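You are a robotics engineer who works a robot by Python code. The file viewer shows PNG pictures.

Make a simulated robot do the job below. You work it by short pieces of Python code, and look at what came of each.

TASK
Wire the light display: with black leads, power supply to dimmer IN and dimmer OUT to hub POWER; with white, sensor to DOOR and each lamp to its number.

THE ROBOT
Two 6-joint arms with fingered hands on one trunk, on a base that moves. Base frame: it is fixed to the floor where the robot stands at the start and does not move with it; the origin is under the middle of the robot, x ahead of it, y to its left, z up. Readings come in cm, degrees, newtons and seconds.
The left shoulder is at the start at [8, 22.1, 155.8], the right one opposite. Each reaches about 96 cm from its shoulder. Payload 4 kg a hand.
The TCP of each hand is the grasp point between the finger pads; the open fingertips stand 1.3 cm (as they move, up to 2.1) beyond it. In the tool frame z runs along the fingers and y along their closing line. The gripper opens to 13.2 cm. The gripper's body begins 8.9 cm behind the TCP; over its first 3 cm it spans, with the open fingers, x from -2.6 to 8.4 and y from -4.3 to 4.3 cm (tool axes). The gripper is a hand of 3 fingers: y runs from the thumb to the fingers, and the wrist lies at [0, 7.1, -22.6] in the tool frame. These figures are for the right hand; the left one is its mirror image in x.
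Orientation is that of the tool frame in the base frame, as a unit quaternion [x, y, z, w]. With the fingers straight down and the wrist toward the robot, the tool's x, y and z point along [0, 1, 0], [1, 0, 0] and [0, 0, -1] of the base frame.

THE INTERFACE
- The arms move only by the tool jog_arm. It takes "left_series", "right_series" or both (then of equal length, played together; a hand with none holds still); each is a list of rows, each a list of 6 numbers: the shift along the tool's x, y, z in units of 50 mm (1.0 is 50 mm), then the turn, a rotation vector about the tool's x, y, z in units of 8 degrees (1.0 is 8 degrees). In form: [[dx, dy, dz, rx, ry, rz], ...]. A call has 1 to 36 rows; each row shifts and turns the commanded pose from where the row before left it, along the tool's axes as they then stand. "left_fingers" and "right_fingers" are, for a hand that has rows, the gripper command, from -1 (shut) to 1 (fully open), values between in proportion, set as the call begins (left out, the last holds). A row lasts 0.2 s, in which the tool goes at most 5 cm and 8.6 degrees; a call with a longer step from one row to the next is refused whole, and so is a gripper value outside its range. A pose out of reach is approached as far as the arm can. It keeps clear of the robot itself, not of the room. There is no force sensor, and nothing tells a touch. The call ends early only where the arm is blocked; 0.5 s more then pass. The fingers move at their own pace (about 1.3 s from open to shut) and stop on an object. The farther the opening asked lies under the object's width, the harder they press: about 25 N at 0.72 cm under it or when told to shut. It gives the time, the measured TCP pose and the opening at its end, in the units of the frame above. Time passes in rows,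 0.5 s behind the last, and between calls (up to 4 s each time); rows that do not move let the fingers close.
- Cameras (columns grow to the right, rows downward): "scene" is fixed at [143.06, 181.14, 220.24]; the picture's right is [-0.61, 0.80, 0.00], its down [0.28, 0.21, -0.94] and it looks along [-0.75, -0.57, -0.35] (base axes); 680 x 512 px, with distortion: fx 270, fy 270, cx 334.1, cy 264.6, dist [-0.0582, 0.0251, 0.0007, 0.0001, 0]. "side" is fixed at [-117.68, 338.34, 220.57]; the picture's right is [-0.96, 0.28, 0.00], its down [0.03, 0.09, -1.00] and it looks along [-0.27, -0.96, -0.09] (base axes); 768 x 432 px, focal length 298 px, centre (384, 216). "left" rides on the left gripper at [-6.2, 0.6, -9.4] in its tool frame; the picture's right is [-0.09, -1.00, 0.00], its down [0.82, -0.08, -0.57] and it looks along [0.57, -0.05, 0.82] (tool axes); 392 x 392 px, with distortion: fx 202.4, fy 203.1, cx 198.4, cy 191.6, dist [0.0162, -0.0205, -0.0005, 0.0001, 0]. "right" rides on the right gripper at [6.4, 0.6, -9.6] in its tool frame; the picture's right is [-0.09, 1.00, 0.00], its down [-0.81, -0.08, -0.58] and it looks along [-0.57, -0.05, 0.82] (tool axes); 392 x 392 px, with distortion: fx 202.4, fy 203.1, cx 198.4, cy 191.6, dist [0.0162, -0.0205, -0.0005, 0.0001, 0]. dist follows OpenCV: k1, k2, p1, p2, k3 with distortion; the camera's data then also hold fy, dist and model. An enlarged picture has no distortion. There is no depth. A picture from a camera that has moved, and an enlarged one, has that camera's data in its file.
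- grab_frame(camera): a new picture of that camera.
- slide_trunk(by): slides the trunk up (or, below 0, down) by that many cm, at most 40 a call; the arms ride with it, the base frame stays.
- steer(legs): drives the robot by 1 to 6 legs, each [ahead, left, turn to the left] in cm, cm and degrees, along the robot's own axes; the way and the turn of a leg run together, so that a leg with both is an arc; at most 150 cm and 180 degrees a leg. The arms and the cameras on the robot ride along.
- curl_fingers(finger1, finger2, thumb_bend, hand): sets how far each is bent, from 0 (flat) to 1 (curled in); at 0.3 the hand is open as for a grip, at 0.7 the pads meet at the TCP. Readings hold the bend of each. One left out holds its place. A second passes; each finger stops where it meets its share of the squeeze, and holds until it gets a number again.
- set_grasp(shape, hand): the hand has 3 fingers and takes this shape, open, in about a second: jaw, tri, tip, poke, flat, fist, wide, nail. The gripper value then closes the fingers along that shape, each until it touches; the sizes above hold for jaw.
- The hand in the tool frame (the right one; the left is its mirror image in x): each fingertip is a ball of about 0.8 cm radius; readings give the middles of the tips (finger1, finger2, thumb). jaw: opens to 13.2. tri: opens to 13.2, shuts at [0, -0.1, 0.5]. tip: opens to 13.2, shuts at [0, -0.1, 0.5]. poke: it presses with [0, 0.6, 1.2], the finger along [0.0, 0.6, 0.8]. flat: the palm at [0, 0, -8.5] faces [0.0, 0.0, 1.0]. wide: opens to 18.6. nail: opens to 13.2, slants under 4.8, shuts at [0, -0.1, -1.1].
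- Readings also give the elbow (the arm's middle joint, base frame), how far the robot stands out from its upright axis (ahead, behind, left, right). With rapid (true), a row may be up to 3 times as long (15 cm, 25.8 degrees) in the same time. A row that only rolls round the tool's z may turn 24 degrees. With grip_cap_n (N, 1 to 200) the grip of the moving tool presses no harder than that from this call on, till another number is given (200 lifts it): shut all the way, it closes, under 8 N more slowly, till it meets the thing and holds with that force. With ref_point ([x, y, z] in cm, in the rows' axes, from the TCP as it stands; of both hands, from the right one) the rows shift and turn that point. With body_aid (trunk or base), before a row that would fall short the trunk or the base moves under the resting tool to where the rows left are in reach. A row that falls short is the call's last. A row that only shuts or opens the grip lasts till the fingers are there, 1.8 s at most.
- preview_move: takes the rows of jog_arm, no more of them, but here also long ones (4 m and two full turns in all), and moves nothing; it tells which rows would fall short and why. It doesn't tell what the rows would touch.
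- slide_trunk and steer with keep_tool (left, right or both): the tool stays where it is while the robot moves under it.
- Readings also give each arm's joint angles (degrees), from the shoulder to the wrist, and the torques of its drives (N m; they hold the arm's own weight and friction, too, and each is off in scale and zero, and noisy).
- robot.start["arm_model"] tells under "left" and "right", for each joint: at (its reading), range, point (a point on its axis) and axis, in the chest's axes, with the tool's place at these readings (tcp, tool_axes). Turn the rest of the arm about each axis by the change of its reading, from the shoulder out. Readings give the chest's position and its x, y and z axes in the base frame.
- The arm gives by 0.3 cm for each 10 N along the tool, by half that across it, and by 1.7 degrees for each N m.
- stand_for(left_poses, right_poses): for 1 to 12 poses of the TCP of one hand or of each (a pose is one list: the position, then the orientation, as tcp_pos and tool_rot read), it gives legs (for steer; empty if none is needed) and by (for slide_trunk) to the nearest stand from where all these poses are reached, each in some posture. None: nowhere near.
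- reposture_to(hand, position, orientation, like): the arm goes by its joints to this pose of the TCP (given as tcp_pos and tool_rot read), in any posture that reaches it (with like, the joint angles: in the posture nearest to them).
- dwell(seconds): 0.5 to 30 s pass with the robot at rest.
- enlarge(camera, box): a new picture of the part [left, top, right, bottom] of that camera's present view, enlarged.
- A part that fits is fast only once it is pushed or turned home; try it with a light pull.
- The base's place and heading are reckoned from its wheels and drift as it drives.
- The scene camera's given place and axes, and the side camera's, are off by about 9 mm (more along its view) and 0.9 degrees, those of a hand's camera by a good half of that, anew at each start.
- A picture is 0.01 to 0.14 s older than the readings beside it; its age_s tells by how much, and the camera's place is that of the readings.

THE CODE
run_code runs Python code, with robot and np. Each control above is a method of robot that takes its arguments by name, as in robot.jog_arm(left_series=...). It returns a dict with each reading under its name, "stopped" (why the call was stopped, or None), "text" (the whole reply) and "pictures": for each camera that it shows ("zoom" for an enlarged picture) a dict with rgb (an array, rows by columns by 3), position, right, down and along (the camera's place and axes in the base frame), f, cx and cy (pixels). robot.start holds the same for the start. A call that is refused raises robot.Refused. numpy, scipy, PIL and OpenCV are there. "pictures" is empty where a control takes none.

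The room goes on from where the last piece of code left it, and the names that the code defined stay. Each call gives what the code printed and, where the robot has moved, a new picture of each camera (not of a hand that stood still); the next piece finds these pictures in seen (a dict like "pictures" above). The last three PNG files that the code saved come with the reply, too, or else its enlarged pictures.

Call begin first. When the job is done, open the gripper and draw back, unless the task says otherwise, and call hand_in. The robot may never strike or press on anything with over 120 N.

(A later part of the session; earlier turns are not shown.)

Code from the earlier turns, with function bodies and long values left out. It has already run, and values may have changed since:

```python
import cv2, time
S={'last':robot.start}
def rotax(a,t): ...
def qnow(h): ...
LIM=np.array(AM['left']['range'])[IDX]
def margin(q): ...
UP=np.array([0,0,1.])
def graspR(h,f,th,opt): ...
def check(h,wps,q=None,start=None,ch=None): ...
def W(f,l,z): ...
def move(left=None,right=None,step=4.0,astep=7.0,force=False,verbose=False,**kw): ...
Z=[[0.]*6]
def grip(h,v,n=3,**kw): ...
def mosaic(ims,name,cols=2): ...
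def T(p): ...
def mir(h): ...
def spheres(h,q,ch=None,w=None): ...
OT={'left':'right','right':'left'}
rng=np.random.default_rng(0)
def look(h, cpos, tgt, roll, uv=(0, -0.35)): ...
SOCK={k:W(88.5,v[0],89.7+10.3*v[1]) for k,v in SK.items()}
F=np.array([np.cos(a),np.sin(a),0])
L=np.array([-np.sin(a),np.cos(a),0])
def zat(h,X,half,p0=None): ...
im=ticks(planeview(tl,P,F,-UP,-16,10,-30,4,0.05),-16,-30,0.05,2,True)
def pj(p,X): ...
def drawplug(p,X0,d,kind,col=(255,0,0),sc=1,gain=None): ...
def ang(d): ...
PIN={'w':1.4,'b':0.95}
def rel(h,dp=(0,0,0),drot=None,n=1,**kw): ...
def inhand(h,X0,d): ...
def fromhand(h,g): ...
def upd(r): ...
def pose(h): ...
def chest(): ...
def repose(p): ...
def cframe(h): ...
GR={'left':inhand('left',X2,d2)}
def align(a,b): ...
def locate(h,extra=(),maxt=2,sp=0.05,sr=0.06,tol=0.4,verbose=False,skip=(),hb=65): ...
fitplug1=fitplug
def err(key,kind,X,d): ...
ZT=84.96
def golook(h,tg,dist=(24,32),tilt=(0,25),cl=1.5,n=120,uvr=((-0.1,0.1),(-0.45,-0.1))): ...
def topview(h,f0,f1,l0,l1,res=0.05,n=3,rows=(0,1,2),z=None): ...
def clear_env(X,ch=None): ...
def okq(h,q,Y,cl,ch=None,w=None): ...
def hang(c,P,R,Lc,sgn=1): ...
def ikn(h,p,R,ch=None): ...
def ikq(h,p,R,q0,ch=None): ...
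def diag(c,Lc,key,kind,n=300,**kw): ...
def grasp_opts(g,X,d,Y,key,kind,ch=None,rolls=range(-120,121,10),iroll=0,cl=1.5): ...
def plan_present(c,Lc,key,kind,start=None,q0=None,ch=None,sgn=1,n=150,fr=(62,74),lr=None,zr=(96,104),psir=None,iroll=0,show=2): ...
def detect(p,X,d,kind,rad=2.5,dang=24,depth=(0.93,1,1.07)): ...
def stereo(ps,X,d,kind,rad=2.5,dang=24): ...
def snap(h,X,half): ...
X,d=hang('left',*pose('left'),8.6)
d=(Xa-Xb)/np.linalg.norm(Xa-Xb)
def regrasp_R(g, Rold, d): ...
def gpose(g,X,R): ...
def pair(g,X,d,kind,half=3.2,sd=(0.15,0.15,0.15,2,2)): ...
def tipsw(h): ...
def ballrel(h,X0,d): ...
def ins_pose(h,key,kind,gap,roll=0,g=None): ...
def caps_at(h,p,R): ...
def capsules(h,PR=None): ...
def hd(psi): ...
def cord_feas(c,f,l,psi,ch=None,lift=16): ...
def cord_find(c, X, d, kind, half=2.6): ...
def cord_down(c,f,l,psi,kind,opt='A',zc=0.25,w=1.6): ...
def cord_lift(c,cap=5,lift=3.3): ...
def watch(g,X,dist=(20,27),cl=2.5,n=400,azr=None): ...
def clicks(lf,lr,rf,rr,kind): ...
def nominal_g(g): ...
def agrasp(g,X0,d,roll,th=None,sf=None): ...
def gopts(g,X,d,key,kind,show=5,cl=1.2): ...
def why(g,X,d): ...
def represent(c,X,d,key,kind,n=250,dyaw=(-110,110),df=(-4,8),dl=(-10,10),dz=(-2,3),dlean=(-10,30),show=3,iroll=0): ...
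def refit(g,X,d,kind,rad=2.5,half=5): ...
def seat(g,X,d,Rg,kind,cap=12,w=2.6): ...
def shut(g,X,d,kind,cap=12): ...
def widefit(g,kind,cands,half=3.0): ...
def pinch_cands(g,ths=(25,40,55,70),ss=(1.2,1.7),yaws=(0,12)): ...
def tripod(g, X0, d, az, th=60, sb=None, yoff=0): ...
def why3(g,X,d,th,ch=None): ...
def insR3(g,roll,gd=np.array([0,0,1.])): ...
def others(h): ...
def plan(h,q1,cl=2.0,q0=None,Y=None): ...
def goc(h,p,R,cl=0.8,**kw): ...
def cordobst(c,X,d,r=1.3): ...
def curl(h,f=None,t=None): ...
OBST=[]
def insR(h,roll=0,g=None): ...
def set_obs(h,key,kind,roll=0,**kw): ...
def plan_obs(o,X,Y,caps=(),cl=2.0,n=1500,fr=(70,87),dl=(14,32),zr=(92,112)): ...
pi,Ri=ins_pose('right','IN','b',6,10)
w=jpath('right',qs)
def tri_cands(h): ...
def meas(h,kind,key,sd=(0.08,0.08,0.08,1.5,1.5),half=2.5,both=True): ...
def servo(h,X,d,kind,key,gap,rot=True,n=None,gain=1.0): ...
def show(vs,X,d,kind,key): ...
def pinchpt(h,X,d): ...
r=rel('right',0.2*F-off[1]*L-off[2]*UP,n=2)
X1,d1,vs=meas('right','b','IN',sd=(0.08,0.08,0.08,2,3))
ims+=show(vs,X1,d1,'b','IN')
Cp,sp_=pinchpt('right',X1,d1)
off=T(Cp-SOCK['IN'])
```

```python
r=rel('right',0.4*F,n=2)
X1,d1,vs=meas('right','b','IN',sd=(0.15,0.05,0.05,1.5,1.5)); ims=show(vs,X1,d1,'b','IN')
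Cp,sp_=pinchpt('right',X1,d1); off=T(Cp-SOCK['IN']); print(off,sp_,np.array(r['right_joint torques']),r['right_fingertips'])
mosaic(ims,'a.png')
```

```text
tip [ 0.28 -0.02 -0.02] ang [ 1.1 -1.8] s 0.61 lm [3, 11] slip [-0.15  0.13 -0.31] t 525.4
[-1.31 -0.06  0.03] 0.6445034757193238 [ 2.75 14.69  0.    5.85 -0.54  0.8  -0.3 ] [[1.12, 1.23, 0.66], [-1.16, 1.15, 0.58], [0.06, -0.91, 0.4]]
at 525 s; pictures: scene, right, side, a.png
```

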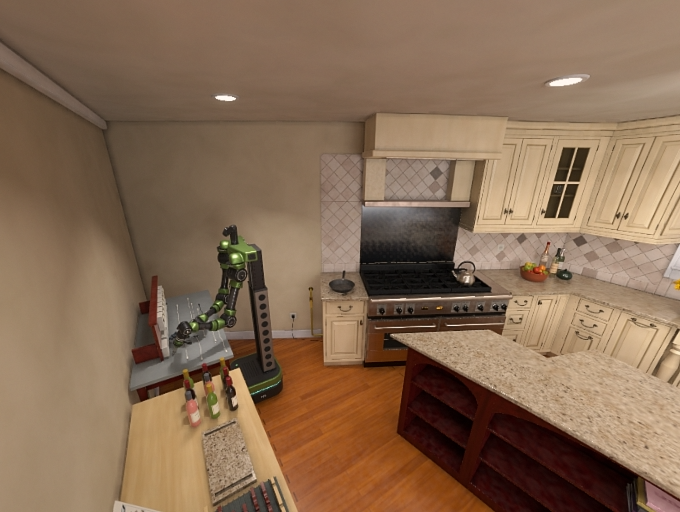

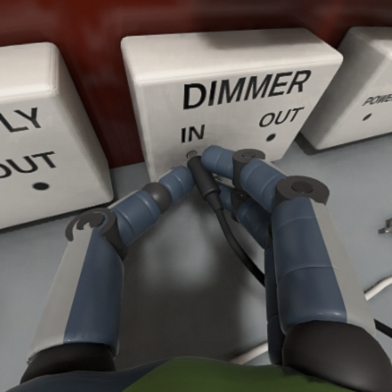

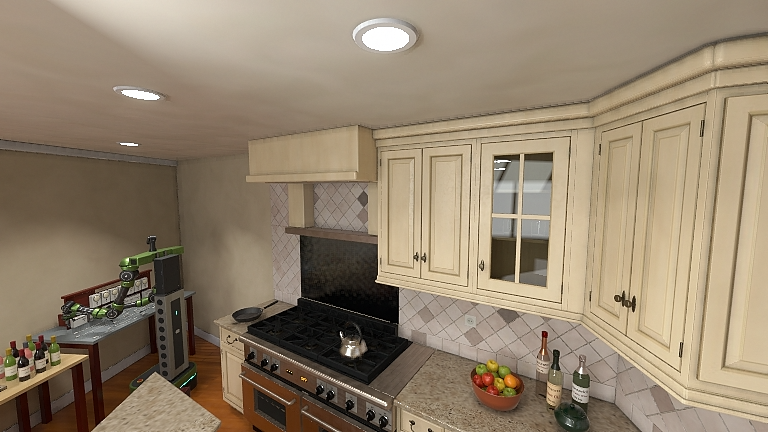

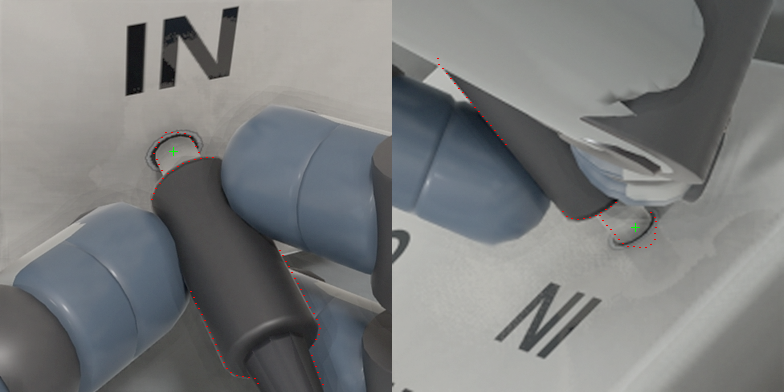

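```python
r=upd(robot.jog_arm(right_series=Z,grip_cap_n=15))
r=upd(robot.curl_fingers(hand='right',finger1=0.71,thumb_bend=0.73)); print(r['right_fingertips'],r['right_bend'],np.array(r['right_joint torques']))
r=rel('right',0.5*F,n=2); print(r['right_fingertips'],r['right_bend'],np.array(r['right_joint torques']))
X1,d1,vs=meas('right','b','IN',sd=(0.15,0.05,0.05,1.5,1.5)); ims=show(vs,X1,d1,'b','IN')
print(ballrel('right',X1,d1).ravel())
mosaic(ims,'a.png')
```

```text
[[1.14, 1.5, 0.71], [-1.22, 1.2, 0.48], [0.01, -0.37, 0.13]] [0.65, 0.67, 0.74] [ 1.61 11.32 -0.07  5.23 -0.19  0.12  0.04]
[[1.18, 1.62, 0.78], [-1.21, 1.29, 0.41], [0.01, -0.22, 0.01]] [0.64, 0.67, 0.75] [ 2.86 13.33  0.14  4.55 -0.04  0.26 -0.06]
tip [0.21 0.01 0.02] ang [14.8 -6.8] s 0.61 lm [3, 10] slip [-0.07  0.37 -0.15] t 527.9
[-1.51  1.28 -0.93 -0.71 -0.98 -0.52 -0.63  0.91  0.8 ]
at 528 s; pictures: scene, right, side, a.png
```

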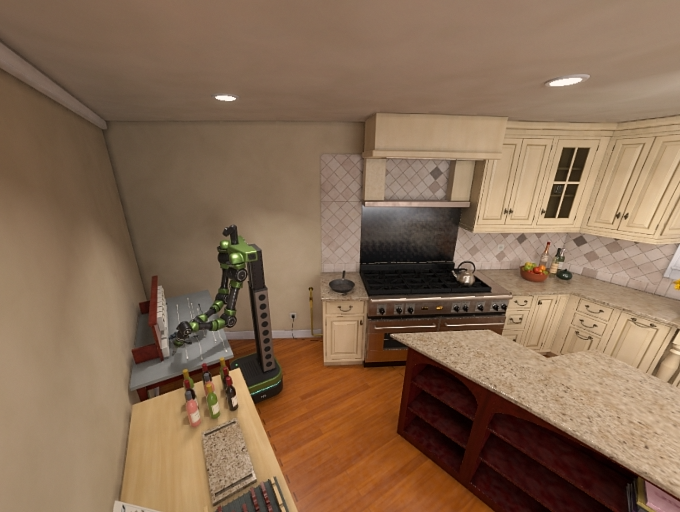

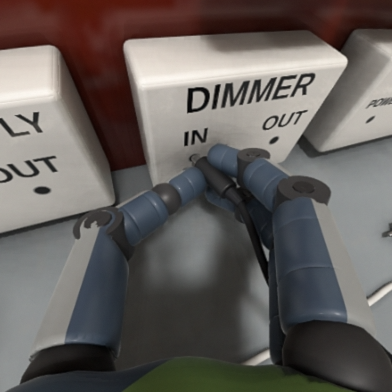

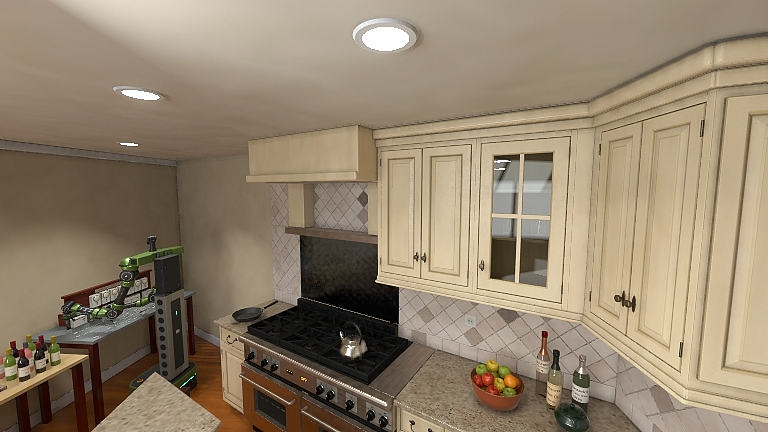

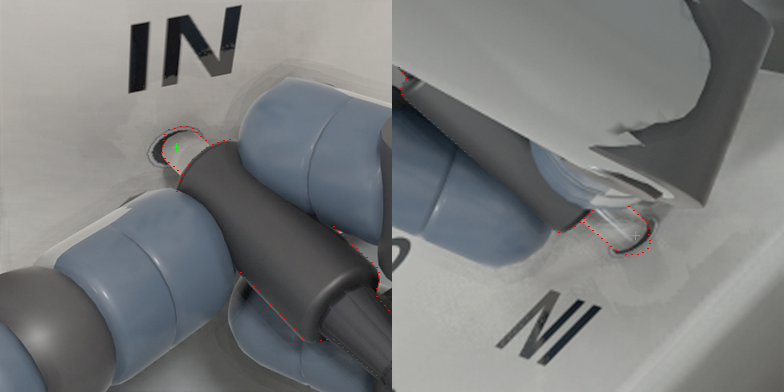

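```python
def pinchpt(h,X,d):
    tw=tipsw(h); s=((X-tw[1])@d+(X-tw[2])@d)/2; return X-s*d,s
X1,d1,vs=meas('right','b','IN',sd=(0.08,0.05,0.05,2,2)); print(ballrel('right',X1,d1).ravel())
Cp,sp_=pinchpt('right',X1,d1); off=T(Cp-SOCK['IN']); print(off,sp_)
r=rel('right',-off[1]*L-off[2]*UP,n=1)
X1,d1,vs=meas('right','b','IN',sd=(0.08,0.05,0.05,4,3)); ims=show(vs,X1,d1,'b','IN')
Cp,sp_=pinchpt('right',X1,d1); off=T(Cp-SOCK['IN']); print(off,sp_,r['right_fingertips'],np.array(r['right_joint torques']))
r=rel('right',0.5*F-off[1]*L-off[2]*UP,n=2)
X1,d1,vs=meas('right','b','IN',sd=(0.15,0.05,0.05,2,2)); ims+=show(vs,X1,d1,'b','IN')
Cp,sp_=pinchpt('right',X1,d1); off=T(Cp-SOCK['IN']); print(off,sp_,r['right_fingertips'],np.array(r['right_joint torques']))
mosaic(ims,'a.png')
```

```text
tip [ 0.22 -0.01 -0.  ] ang [14.6 -7. ] s 0.59 lm [3, 10] slip [-0.01  0.01  0.  ] t 527.9
[-1.5   1.28 -0.92 -0.7  -0.99 -0.51 -0.62  0.91  0.81]
[-1.33 -0.41  0.19] 0.6599458153491222
tip [ 0.24 -0.01 -0.01] ang [ 9.4 -5.7] s 0.57 lm [3, 9] slip [ 0.03  0.25 -0.05] t 528.7
[-1.3  -0.27  0.15] 0.620441665472458 [[1.14, 1.72, 0.78], [-1.21, 1.29, 0.41], [-0.05, 0.01, -0.02]] [ 0.61 12.55  0.03  4.58  0.47  0.85  0.05]
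tip [ 0.53 -1.74 -0.77] ang [-27.1 -24.1] s 0.41 lm [3, 11] slip [-0.04  1.03  0.85] t 529.7
[-1.35 -0.78  0.18] 1.368274008375329 [[1.29, 1.5, 0.68], [-1.15, 0.78, 0.51], [-0.12, -0.74, 0.32]] [ 2.52 18.58  0.04  6.33 -0.21  2.46 -0.44]
at 530 s; pictures: scene, right, side, a.png
```

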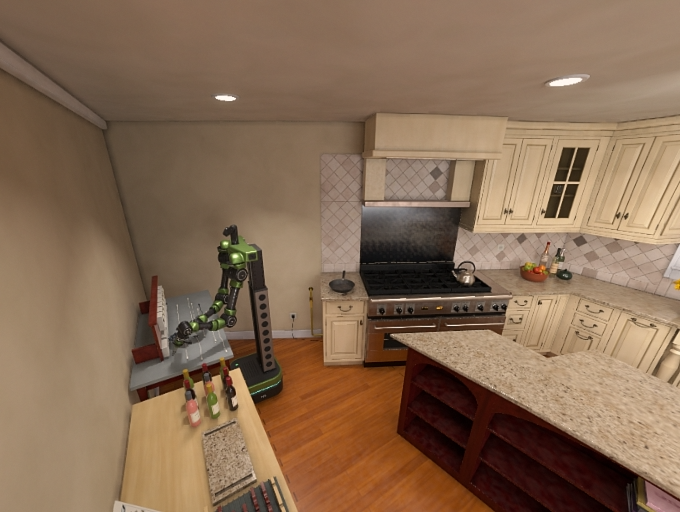

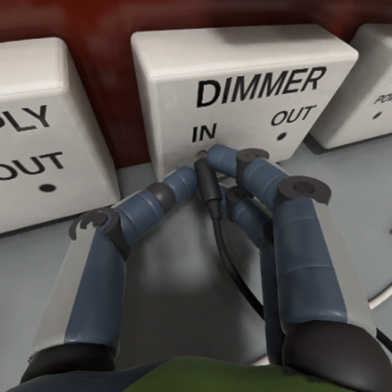

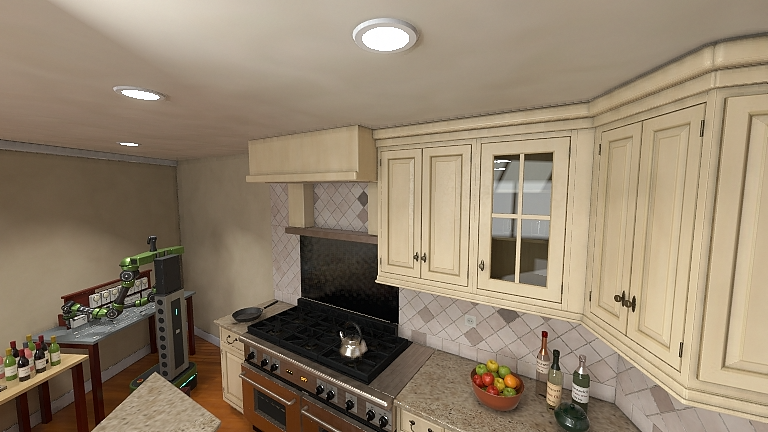

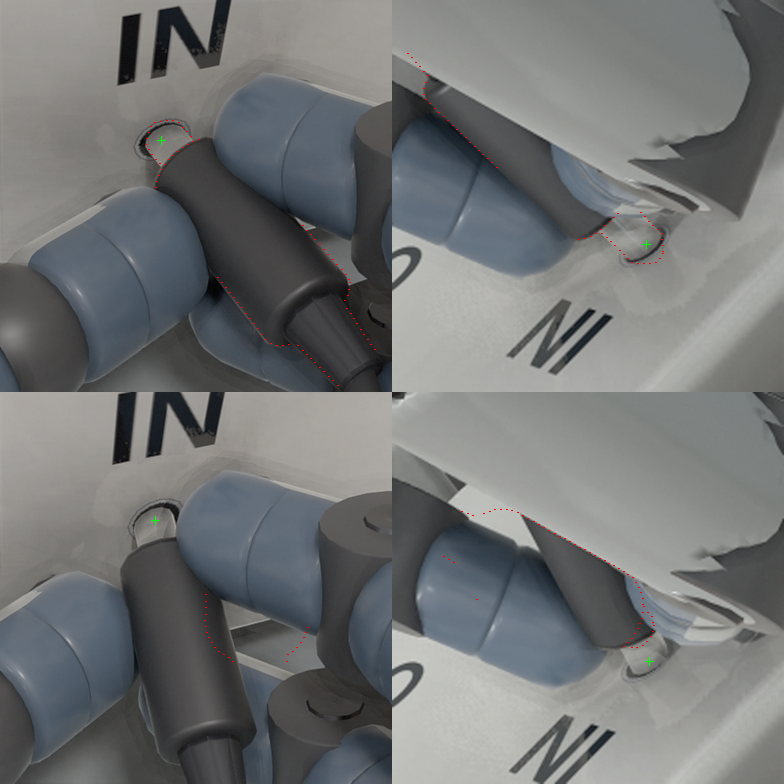

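```python
r=rel('right',-3*F,n=3); print(r['right_fingertips'],r['right_bend'])
P,R=pose('right'); ims=[zat(h,P+0.5*R[:,2],3.5) for h in('right','left')]
r=upd(robot.dwell(seconds=5)); print(r['right_fingertips'],r['right_bend'])
ims+=[zat(h,P+0.5*R[:,2],3.5) for h in('right','left')]
mosaic(ims,'a.png')
```

```text
[[1.25, 1.58, 0.81], [-1.23, 1.14, 0.43], [0.06, -0.14, 0.03]] [0.64, 0.68, 0.77]
[[1.25, 1.58, 0.81], [-1.23, 1.14, 0.43], [0.04, -0.28, -0.07]] [0.64, 0.68, 0.78]
at 537 s; pictures: scene, right, side, a.png
```

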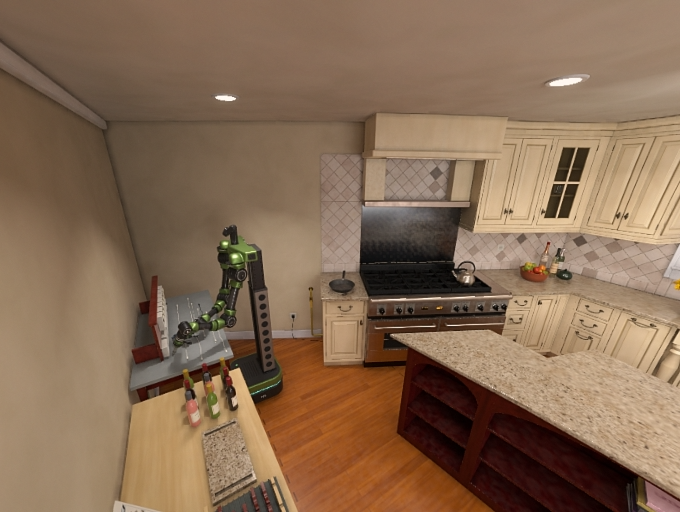

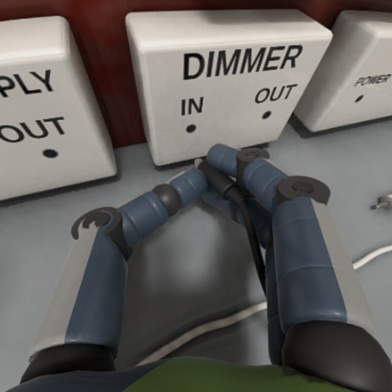

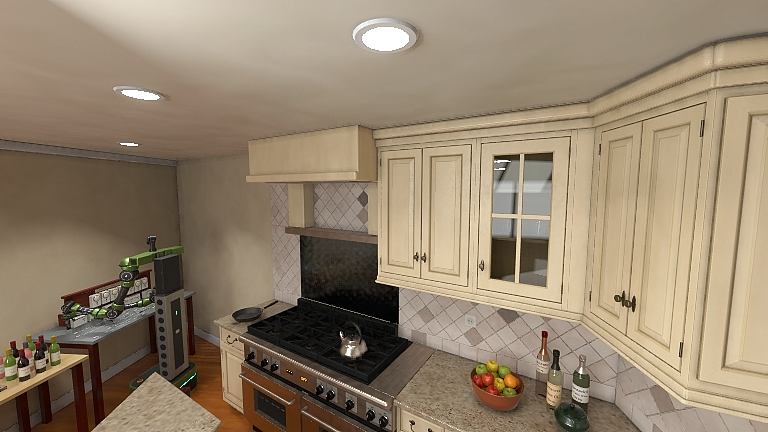

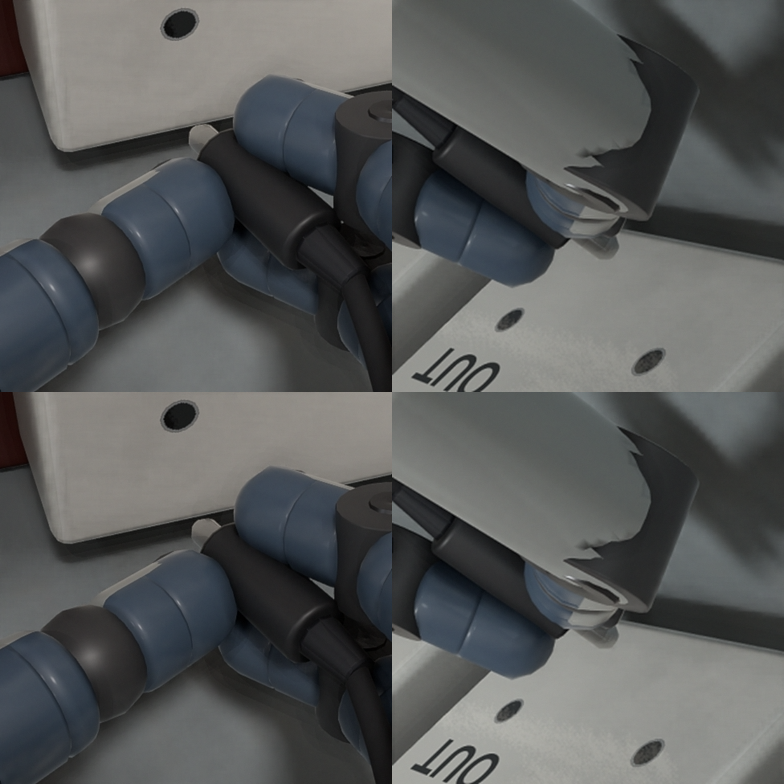

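```python
def pin_cands(h,ss=(0.6,1.2,1.8),ths=(35,55,75),yaws=(0,)):
    ft=np.array(S['last'][h+'_fingertips']); Ff,Tb=ft[0],ft[2]; w=Ff-Tb; w/=np.linalg.norm(w); z=np.array([0,0,1.]); z-=w*(z@w); z/=np.linalg.norm(z)
    m=np.array([1.,0,0])*mir(h); m=m-w*(m@w)-z*(m@z); m/=np.linalg.norm(m); out=[]
    for th in ths:
        for s in ss:
            for yw in yaws:
                d=np.cos(np.radians(th))*m+np.sin(np.radians(th))*z; d=d+np.tan(np.radians(yw))*w; d/=np.linalg.norm(d); out.append(((Ff+Tb)/2+s*d,d))
    return out
X1,d1,ims=widefit('right','b',pin_cands('right',ss=(0.3,0.7),yaws=(0,-12)),half=3.0); print(T(X1),ang(d1))
P,R=pose('right'); dR=align(d1,F); print(ikn('right',SOCK['IN']-1.0*F+dR@(P-X1-0.95*d1),dR@R))
mosaic(ims,'a.png')
```

```text
held [0.47 0.57 0.91] [ 0.16 -0.51  0.84] 0.59 [np.float64(0.59), np.float64(0.59), np.float64(0.51), np.float64(0.47), np.float64(0.42)] [-0.97  1.44 -0.63 -0.47 -1.05 -0.56 -0.46  0.66  1.1 ]
[86.18  2.61 89.13] [ 11.13 -15.15]
[ -49.85   23.21   50.83  -95.4   -39.38 -162.42]
at 537 s; pictures: a.png
```

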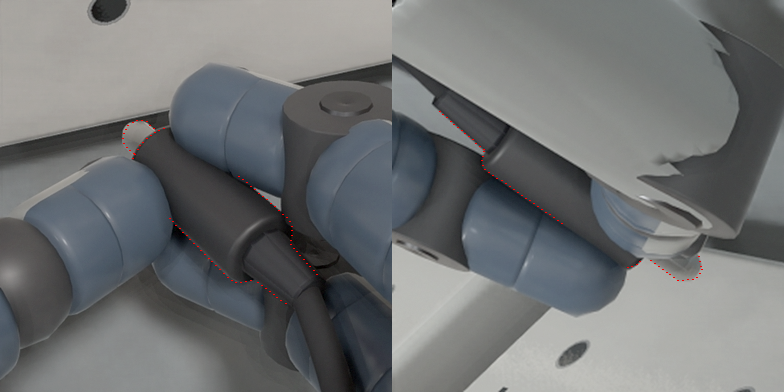

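```python
import inspect
names=[k for k,v in globals().items() if inspect.isfunction(v) and v.__module__==__name__]
names=[k for k,v in globals().items() if inspect.isfunction(v) and v.__module__==globals().get('__name__')]
print(len(names))
out=[]
for n in names:
    try: out.append(n+str(inspect.signature(globals()[n]))[:90])
    except Exception as e: pass
print('; '.join(out))
```

```text
166
save(p, name); ray(p, u, v); proj(p, X); tri(rays); onz(p, u, v, z); upd(r); pose(h); rows_to(p0, R0, p1, R1, step=4.0, astep=7.0, n=None); rotax(a, t); fk_chest(h, q, full=False); chest(); qnow(h); fk(h, q, ch=None); ik(h, p, R, q0, ch=None, it=0); margin(q); iks(h, p, R, ch=None); graspR(h, f, th, opt); interp(p0, R0, p1, R1, n); nsteps(p0, R0, p1, R1, step=4.0, astep=7.0); check(h, wps, q=None, start=None, ch=None); W(f, l, z); move(left=None, right=None, step=4.0, astep=7.0, force=False, verbose=False, **kw); jpath(h, qs, q0=None, ch=None, step=3.5, astep=6.5); grip(h, v, n=3, **kw); frame(c); zoom(c, box); mosaic(ims, name, cols=2); blobs(p, amin=6, amax=4000); T(p); onF(p, u, v, f); best(h, p, R, ch); mir(h); hand_spheres(h, w=13.2); spheres(h, q, ch=None, w=None); boxd(P, lo, hi); clear_env(X, ch=None); clear_two(X, Y); okq(h, q, Y, cl, ch=None, w=None); okseg(h, q0, q1, Y, cl, w=None); ikn(h, p, R, ch=None); plan(h, q1, cl=2.0, q0=None, Y=None); goq(h, q1, cl=2.0, **kw); go(h, p, R, cl=2.0, **kw); look(h, cpos, tgt, roll, uv=(0, -0.35)); capture(h); tour(h, n); camR(p); applyd(o, R, x); assoc(tol); ba(obs, fs); fix(p, h); overlay(p, pts, labels=None, col=(255, 0, 0), sc=1); cframe(h); czoom(h, box); tiles(h, n=3, rows=None); ortho(ps, f0, f1, l0, l1, z, res=0.1); grid(im, f1, l1, res, step=5); zat(h, X, half, p0=None); findlook(h, cp, tg, cl=2.0, uv=(0, -0.35), rolls=range(-180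, 180, 15), Y=None); planeview(ps, O, ex, ey, x0, x1, y0, y1, res); ticks(im, x0, y0, res, step=1, full=False); bm(h, p, R); basis(d); pj(p, X); capsules(h, PR=None); occluded(o, X, caps); outline(p, X0, d, kind, sp=0.05); grads(p, sig); unpack(X0, d, x); fitplug(ps, X0, d, kind, sd=(0.3, 0.3, 0.3, 6, 6), pol=0, multi=None, **kw); drawplug(p, X0, d, kind, col=(255, 0, 0), sc=1, gain=None); ang(d); gam(im, g=0.6); balls(h, w=1.1); grasp_pose(h, X0, d, th=15, sf=0.95, hz=0.85, yaw=0, roll=None); tipsw(h); views(X, half=3.2); rel(h, dp=(0, 0, 0), drot=None, n=1, **kw); sideview(h, name='a.png'); inhand(h, X0, d); fromhand(h, g); ballrel(h, X0, d); drawballs(p, hs, im=None, r=0.8); camintool(p, r, h); rawpose(h); repose(p); locate(h, extra=(), maxt=2, sp=0.05, sr=0.06, tol=0.4, verbose=False, skip=(), hb=65); blobs2(p, dist); align(a, b); ins_pose(h, key, kind, gap, roll=0, g=None); seesok(h, p, R, X, caps); plan_obs(o, X, Y, caps=(), cl=2.0, n=1500, fr=(70, 87), dl=(14, 32), zr=(92, 112)); turn_ok(h, pg, Rg, R1, ch, lift=5); standmap(h, X0, d, keys, fbs=(23,), lbs=range(-48, 1, 8), czs=(158, 152, 146)); facepatch(p, l, z, hl, hz); corners(l, z, hl, hz); inside(p, X, m=2); match(p, nm, sr); reloc(h, verbose=True, maxt=3); stand(); drive(fb, lb, hd=0, **kw); trunk(cz, **kw); fit_table(h, X0, d, kind, sd=(0.3, 0.3, 0, 4, 0), half=3.0, loc=False); shape(h, w=2.0, sh='jaw'); approach(h, X0, d, kind, th=7, sf=1.1, w=2.0, sd=(0.5, 0.5, 0, 6, 0)); descend(press=0.3); closelift(cap=8, lift=2.4); inhand_fit(h, kind, both=True, sd=(0.2, 0.15, 0.2, 3, 3), half=2.8); measure(h, kind, half=2.6, sd=(0.15, 0.15, 0.15, 2, 2), verbose=False, both=True); fitplug1(ps, X0, d, kind, sd=(0.3, 0.3, 0.3, 6, 6), iters=14, N=500, pol=0, sat=0.04); err(key, kind, X, d); pinch_geom(h); pinchR(h, d, th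, roll=0); pinch_pose(h, X0, d, th=45, s=1.7, hz=1.0, roll=0); golook(h, tg, dist=(24, 32), tilt=(0, 25), cl=1.5, n=120, uvr=((-0.1, 0.1), (-0.45, -0.1))); topview(h, f0, f1, l0, l1, res=0.05, n=3, rows=(0, 1, 2), z=None); cord_pose(h, X, d, hz=1.05, opt='A'); rod(P0, e, Lc); hang(c, P, R, Lc, sgn=1); agrasp(g, X0, d, roll, th=None, sf=None); nominal_g(g); ikq(h, p, R, q0, ch=None); ins_ok(g, key, kind, ch, roll=0); hd(psi); holderR(c, psi, lean, roll, sgn=1); grasp_opts(g, X, d, Y, key, kind, ch=None, rolls=range(-120, 121, 10), iroll=0, cl=1.5); plan_present(c, Lc, key, kind, start=None, q0=None, ch=None, sgn=1, n=150, fr=(62, 74), lr=None, zr=(9; ika(h, p, R, ch=None, flip=False); ik_num(h, p, R, q0, ch=None, it=60); diag(c, Lc, key, kind, n=300, **kw); detect(p, X, d, kind, rad=2.5, dang=24, depth=(0.93, 1, 1.07)); stereo(ps, X, d, kind, rad=2.5, dang=24); snap(h, X, half); goc(h, p, R, cl=0.8, **kw); regrasp_R(g, Rold, d); gpose(g, X, R); pair(g, X, d, kind, half=3.2, sd=(0.15, 0.15, 0.15, 2, 2)); insR(h, roll=0, g=None); caps_at(h, p, R); cord_feas(c, f, l, psi, ch=None, lift=16); cord_find(c, X, d, kind, half=2.6); cord_down(c, f, l, psi, kind, opt='A', zc=0.25, w=1.6); cord_lift(c, cap=5, lift=3.3); watch(g, X, dist=(20, 27), cl=2.5, n=400, azr=None); clicks(lf, lr, rf, rr, kind); gopts(g, X, d, key, kind, show=5, cl=1.2); why(g, X, d); represent(c, X, d, key, kind, n=250, dyaw=(-110, 110), df=(-4, 8), dl=(-10, 10), dz=(-2, 3), dlean=; refit(g, X, d, kind, rad=2.5, half=5); seat(g, X, d, Rg, kind, cap=12, w=2.6); shut(g, X, d, kind, cap=12); widefit(g, kind, cands, half=3.0); pinch_cands(g, ths=(25, 40, 55, 70), ss=(1.2, 1.7), yaws=(0, 12)); tripod(g, X0, d, az, th=60, sb=None, yoff=0); why3(g, X, d, th, ch=None); insR3(g, roll, gd=array([0., 0., 1.])); others(h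); cordobst(c, X, d, r=1.3); curl(h, f=None, t=None); set_obs(h, key, kind, roll=0, **kw); tri_cands(h); meas(h, kind, key, sd=(0.08, 0.08, 0.08, 1.5, 1.5), half=2.5, both=True); servo(h, X, d, kind, key, gap, rot=True, n=None, gain=1.0); show(vs, X, d, kind, key); pinchpt(h, X, d); pin_cands(h, ss=(0.6, 1.2, 1.8), ths=(35, 55, 75), yaws=(0,))
at 537 s; pictures: none, as the robot has not moved
```

```python
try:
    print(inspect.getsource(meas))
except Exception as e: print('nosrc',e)
X,d,vs=meas('right','b','IN')
show(vs,X,d,'b','IN')
print(inhand('right',X,d), pinchpt('right',X,d))
```

```text
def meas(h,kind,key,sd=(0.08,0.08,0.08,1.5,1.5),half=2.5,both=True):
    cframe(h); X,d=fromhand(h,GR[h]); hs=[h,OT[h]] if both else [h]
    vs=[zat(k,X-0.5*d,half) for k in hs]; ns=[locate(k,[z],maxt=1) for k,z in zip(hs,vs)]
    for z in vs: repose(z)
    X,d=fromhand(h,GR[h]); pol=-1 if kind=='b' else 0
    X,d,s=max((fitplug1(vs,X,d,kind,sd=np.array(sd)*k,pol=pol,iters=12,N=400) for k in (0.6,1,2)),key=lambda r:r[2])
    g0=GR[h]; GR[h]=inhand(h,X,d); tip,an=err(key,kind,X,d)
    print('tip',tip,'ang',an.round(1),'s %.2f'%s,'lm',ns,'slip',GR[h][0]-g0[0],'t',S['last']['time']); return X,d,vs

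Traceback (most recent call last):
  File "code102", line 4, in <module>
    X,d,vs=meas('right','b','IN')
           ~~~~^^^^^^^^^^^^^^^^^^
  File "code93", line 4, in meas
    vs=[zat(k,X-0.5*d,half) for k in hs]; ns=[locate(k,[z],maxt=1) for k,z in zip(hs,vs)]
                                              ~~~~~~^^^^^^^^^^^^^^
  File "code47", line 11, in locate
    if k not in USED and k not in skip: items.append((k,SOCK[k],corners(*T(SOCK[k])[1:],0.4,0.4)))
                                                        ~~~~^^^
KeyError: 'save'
at 537 s; pictures: 980_zoom.png, 981_zoom.png
```

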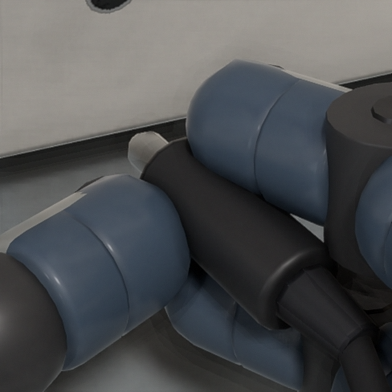

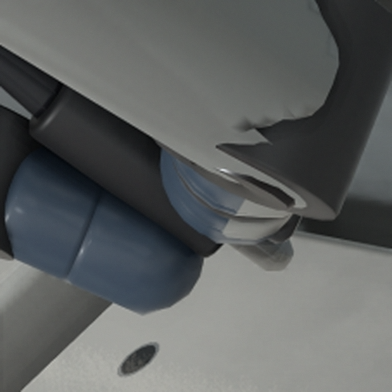

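```python
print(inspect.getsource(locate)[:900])
names=list(SOCK)
X,d,vs=meas('right','b','IN')
mosaic(show(vs,X,d,'b','IN')+[cframe('right')['rgb'],cframe('left')['rgb']],'a.png')
print(inhand('right',X,d), pinchpt('right',X,d))
```

```text
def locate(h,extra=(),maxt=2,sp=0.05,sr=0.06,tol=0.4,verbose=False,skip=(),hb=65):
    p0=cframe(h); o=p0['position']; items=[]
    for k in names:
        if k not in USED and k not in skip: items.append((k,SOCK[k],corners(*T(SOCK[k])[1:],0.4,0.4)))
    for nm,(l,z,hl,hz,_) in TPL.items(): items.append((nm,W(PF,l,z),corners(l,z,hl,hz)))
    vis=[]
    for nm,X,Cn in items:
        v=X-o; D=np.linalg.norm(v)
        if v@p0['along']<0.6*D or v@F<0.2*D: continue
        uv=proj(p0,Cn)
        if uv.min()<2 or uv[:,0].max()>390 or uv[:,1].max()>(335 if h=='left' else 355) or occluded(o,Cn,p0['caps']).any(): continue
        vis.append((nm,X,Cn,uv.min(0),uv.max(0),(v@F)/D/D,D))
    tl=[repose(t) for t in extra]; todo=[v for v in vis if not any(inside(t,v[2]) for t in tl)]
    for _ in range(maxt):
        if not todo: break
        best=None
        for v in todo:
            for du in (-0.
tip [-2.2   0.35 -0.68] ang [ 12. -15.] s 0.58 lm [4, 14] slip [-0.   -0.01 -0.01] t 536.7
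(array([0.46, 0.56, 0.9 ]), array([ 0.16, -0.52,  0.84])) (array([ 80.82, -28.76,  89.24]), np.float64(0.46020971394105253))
at 537 s; pictures: a.png
```

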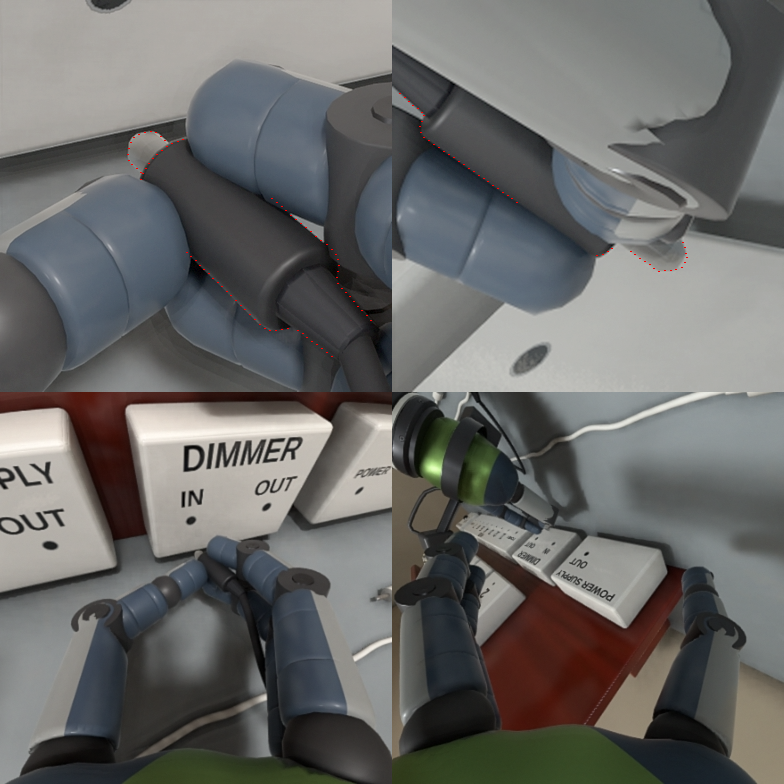

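```python
h='right'; P,R=pose(h); R1=align(d,F)@R
for ro in range(-50,51,10):
    Rr=rotax(F,np.radians(ro))@R1; p=SOCK['IN']-F*PIN['b']-Rr@GR[h][0]; q=ikn(h,p,Rr)
    print(ro,None if q is None else (q.round(0),round(margin(q)),round(clear_env(spheres(h,q)),1)))
```

```text
-50 None
-40 None
-30 (array([ -50.,   36.,   22., -105.,  -47., -173.]), -1, np.float64(-1.6))
-20 (array([ -50.,   31.,   33., -101.,  -44., -171.]), 1, np.float64(-0.6))
-10 (array([ -50.,   28.,   41.,  -98.,  -42., -166.]), 6, np.float64(-0.5))
0 (array([ -49.,   25.,   47.,  -97.,  -40., -161.]), 11, np.float64(-0.5))
10 (array([ -49.,   23.,   53.,  -96.,  -38., -154.]), 18, np.float64(-0.5))
20 (array([ -48.,   21.,   58.,  -95.,  -36., -146.]), 26, np.float64(-0.5))
30 (array([ -47.,   19.,   62.,  -96.,  -34., -137.]), 35, np.float64(-0.5))
40 (array([ -46.,   17.,   66.,  -97.,  -33., -127.]), 45, np.float64(-0.5))
50 (array([ -45.,   15.,   69.,  -99.,  -32., -117.]), 55, np.float64(-0.5))
at 537 s; pictures: none, as the robot has not moved
```

```python
print(LIM.T)
h='left'
upd(robot.jog_arm(left_series=Z*1,left_fingers=1.0,grip_cap_n=200)) if False else None
TAB=[]
for b in (0.45,0.55,0.6,0.65,0.7,0.75,0.8):
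    r=upd(robot.curl_fingers(hand=h,finger1=b,finger2=b,thumb_bend=0.3)); TAB.append(('f',b,r[h+'_bend'][0],np.mean(np.array(r[h+'_fingertips'])[:2],0)[1:]))
upd(robot.curl_fingers(hand=h,finger1=0.3,finger2=0.3))
for b in (0.45,0.55,0.6,0.65,0.7,0.75,0.8):
    r=upd(robot.curl_fingers(hand=h,thumb_bend=b)); TAB.append(('t',b,r[h+'_bend'][2],np.array(r[h+'_fingertips'])[2][1:]))
for t in TAB: print(t)
for sh in ('tri','tip'):
    upd(robot.set_grasp(shape=sh,hand=h)); r=grip(h,-0.8); print(sh,r[h+'_fingertips'],r[h+'_width'])
upd(robot.set_grasp(shape='jaw',hand=h))
mosaic([cframe('left')['rgb']],'a.png',1)
```

```text
[[-107.  -66.    2. -164. -115. -172.]
 [ 107.  124.  147.  164.  115.  172.]]
('f', 0.45, 0.41, array([5.66, 0.67]))
('f', 0.55, 0.55, array([3.32, 0.56]))
('f', 0.6, 0.6, array([2.46, 0.55]))
('f', 0.65, 0.65, array([1.62, 0.56]))
('f', 0.7, 0.7, array([0.79, 0.51]))
('f', 0.75, 0.75, array([-0.08, -0.1 ]))
('f', 0.8, 0.8, array([-0.77, -0.87]))
('t', 0.45, 0.45, array([-5.11,  0.45]))
('t', 0.55, 0.55, array([-3.4 ,  0.43]))
('t', 0.6, 0.6, array([-2.6 ,  0.38]))
('t', 0.65, 0.65, array([-1.67,  0.42]))
('t', 0.7, 0.7, array([-0.88,  0.37]))
('t', 0.75, 0.75, array([-0.1 ,  0.16]))
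('t', 0.8, 0.8, array([ 0.46, -0.35]))
tri [[-1.19, 1.44, 0.47], [1.29, 1.46, 0.49], [-0.01, -1.53, 0.39]] 1.25
tip [[-1.16, 1.38, 0.5], [1.23, 1.39, 0.46], [0.02, -1.5, 0.36]] 1.33
at 561 s; pictures: scene, side, a.png
```

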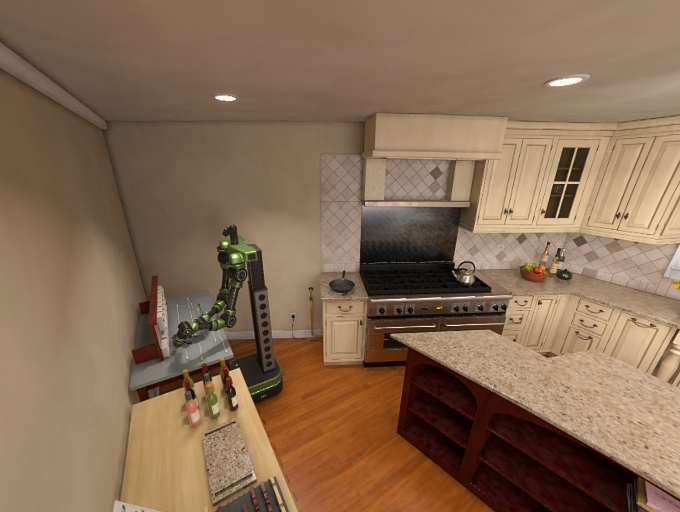

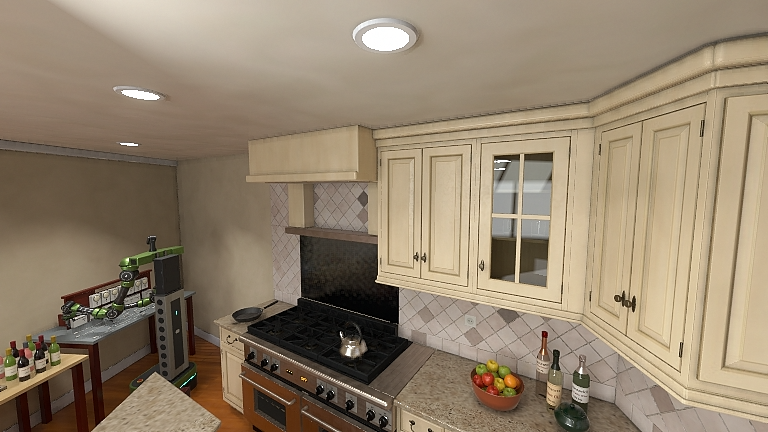

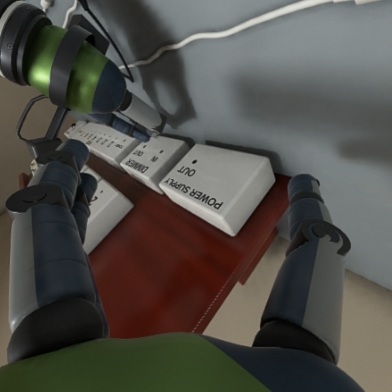

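```python
h='right'; P,R=pose(h); X,d=fromhand(h,GR[h])
# left hand up and away first
goc('left',pose('left')[0]+10*UP-6*F+4*L,pose('left')[1],1.0)
move(right=[(P-6*F+1*UP,R)])
P,R=pose(h); X,d=fromhand(h,GR[h]); out=[]
for yaw in (-20,-35,-50):
  for pit in (-20,-30):
    for ro in (-20,-10,0,10):
        d1=np.cos(np.radians(pit))*hd(yaw)+np.sin(np.radians(pit))*UP; R1=rotax(d1,np.radians(ro))@rotax(np.cross(UP,hd(yaw)),np.radians(-pit+ang(d)[1]))@rotax(UP,np.radians(yaw-ang(d)[0]))@R
        X1=W(74,-10,ZT+1.6); p=X1-R1@GR[h][0]; c=check(h,[(p+3*UP,R1),(p,R1)]); q=ikn(h,p,R1)
        if q is not None and c['err']<0.1: out.append((c['margin'],yaw,pit,ro,c['q5'],round(clear_env(spheres(h,q)),1),p,R1))
for o in sorted(out,key=lambda x:-x[0])[:8]: print(o[:6])
mosaic([cframe('right')['rgb'],cframe('left')['rgb']],'a.png')
```

```text
(22.9, -20, -30, -20, np.float64(46.9), np.float64(-1.0))
(15.2, -20, -30, -10, np.float64(46.5), np.float64(-0.3))
(13.4, -20, -20, -20, np.float64(45.9), np.float64(-1.4))
(10.9, -35, -30, -20, np.float64(46.4), np.float64(-1.0))
(7.3, -20, -30, 0, np.float64(44.9), np.float64(-0.3))
(5.7, -20, -20, -10, np.float64(45.4), np.float64(-0.5))
(3.2, -35, -30, -10, np.float64(46.0), np.float64(-0.3))
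(3.0, -35, -20, -20, np.float64(45.9), np.float64(-1.4))
at 564 s; pictures: scene, right, left, side, a.png
```

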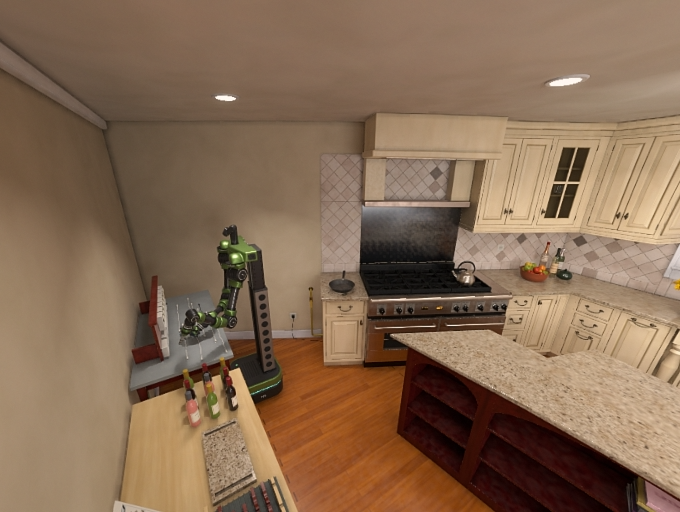

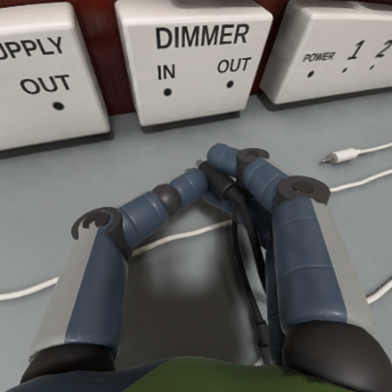

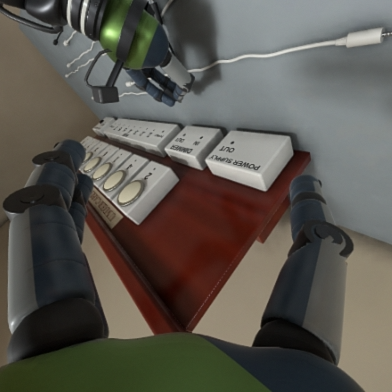

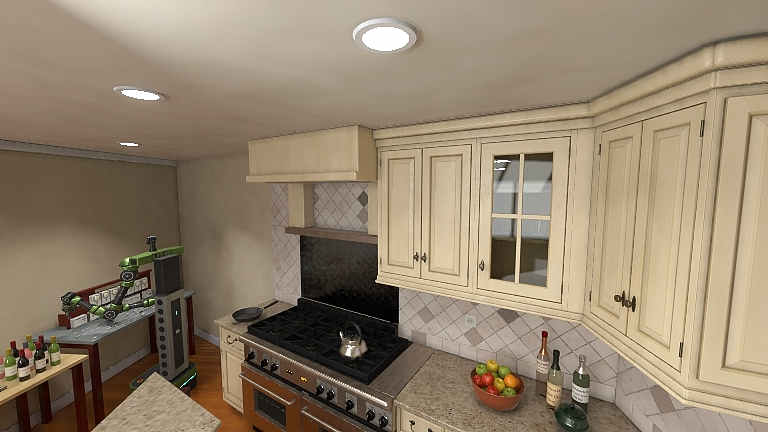

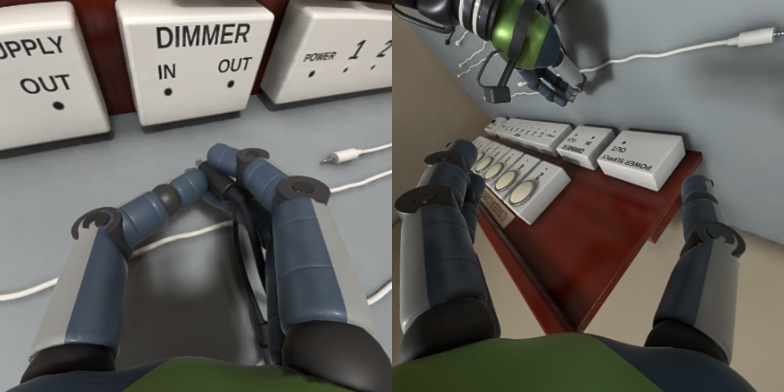

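```python
o=[o for o in out if o[1:4]==(-20,-30,-10)][0]; p,R1=o[6],o[7]
move(right=[(p+3*UP,R1),(p+0.4*UP,R1)])
upd(robot.curl_fingers(hand='right',finger1=0.58,finger2=0.58,thumb_bend=0.6))
grip('right',-0.6,grip_cap_n=200)
move(right=[(p+5*UP,R1),(p+13*UP-5*F-8*L,R1)])
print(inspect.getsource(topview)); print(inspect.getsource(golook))
golook('left',W(66,-5,ZT))
im=topview('left',50,88,-28,25,0.07)
mosaic([im],'a.png',1)
```

```text
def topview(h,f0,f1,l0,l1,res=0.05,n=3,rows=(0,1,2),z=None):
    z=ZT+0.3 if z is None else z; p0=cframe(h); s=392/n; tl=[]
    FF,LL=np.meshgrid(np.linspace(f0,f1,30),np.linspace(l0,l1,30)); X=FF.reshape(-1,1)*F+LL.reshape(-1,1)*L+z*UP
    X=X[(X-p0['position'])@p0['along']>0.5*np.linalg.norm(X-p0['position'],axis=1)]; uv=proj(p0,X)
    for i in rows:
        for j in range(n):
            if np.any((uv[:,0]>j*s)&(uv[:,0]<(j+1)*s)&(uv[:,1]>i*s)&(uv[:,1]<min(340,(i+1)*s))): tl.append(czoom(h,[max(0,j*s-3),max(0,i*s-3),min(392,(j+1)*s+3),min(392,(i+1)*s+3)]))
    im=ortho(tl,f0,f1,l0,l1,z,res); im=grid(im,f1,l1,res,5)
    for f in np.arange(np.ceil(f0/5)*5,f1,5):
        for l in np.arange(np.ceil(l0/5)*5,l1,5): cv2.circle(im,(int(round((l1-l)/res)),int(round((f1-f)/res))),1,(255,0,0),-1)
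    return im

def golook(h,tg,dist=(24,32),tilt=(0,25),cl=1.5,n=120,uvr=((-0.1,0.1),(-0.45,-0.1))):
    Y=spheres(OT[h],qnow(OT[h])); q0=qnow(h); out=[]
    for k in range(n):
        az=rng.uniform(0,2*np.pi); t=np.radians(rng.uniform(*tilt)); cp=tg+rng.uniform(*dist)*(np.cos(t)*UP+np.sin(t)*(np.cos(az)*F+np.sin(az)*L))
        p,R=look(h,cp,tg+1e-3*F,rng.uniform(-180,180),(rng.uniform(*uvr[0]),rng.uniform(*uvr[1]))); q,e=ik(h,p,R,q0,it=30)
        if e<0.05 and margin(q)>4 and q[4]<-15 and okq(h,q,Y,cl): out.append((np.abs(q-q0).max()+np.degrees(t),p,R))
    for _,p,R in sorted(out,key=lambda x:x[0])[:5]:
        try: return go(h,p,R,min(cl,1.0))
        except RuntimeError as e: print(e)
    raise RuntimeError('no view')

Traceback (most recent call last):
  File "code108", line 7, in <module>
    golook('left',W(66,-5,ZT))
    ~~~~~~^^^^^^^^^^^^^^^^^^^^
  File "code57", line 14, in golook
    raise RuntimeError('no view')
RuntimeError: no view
at 575 s; pictures: scene, right, side
```

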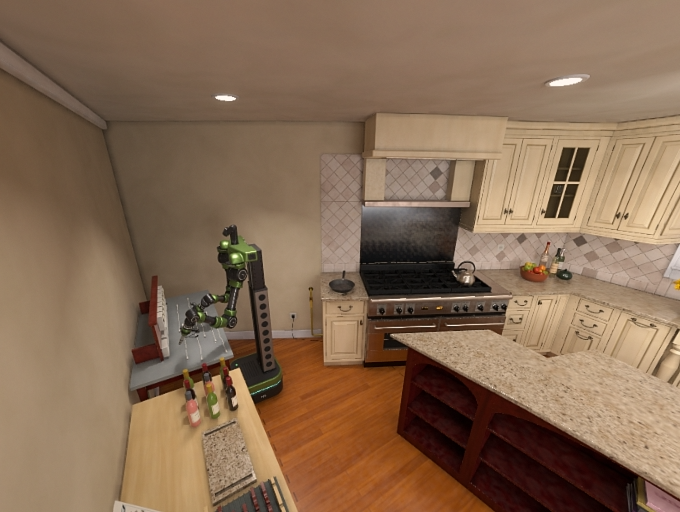

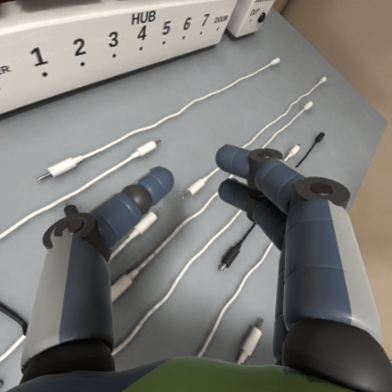

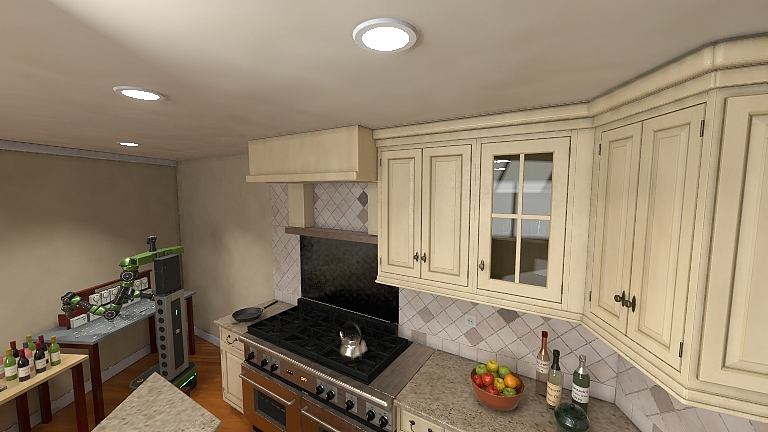

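```python
def sg(h): return 1 if h=='left' else -1
def basel(): return T(chest()[0])[1]
def park(h,f=64,dl=30,z=106):
    R=rotax(UP,np.radians(-sg(h)*25))@graspR(h,F,50,'B'); l=min(basel()+sg(h)*dl,30); return goc(h,W(f,l,z),R,1.0)
def golook(h,tg,dist=(24,32),tilt=(0,30),cl=1.5,n=500,uvr=((-0.1,0.1),(-0.45,-0.1))):
    Y=others(h); q0=qnow(h); out=[]
    for k in range(n):
        az=rng.uniform(0,2*np.pi); t=np.radians(rng.uniform(*tilt)); cp=tg+rng.uniform(*dist)*(np.cos(t)*UP+np.sin(t)*(np.cos(az)*F+np.sin(az)*L))
        p,R=look(h,cp,tg+1e-3*F,rng.uniform(-180,180),(rng.uniform(*uvr[0]),rng.uniform(*uvr[1]))); q=ikn(h,p,R)
        if q is not None and margin(q)>4 and q[4]<-15 and okq(h,q,Y,cl): out.append((np.abs(q-q0).max()+2*np.degrees(t),p,R))
    for _,p,R in sorted(out,key=lambda x:x[0])[:5]:
        try: return goc(h,p,R,min(cl,1.0))
        except RuntimeError as e: print(e)
    raise RuntimeError('no view')
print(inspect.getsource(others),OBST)
OBST=np.zeros((0,4)) if not isinstance(OBST,(list,dict)) else OBST
park('right')
golook('left',W(66,-3,ZT))
im=topview('left',48,88,-28,25,0.07)
mosaic([im],'a.png',1)
```

```text
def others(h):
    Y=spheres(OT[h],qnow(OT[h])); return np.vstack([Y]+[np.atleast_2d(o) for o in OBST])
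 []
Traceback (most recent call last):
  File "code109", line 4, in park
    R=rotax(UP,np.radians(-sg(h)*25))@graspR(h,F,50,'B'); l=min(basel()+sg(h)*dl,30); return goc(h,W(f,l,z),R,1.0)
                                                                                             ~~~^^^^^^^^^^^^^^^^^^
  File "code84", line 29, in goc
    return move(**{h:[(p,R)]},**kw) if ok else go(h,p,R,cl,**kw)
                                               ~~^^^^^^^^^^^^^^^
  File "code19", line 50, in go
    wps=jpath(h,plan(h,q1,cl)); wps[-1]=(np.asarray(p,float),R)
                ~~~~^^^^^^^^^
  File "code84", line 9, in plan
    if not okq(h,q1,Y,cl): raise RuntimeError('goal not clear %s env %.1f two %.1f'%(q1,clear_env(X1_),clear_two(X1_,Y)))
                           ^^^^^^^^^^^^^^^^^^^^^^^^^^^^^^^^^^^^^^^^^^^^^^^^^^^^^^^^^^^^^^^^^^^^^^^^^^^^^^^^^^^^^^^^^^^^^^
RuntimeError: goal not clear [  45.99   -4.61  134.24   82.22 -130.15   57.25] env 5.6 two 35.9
at 575 s; pictures: none, as the robot has not moved
```

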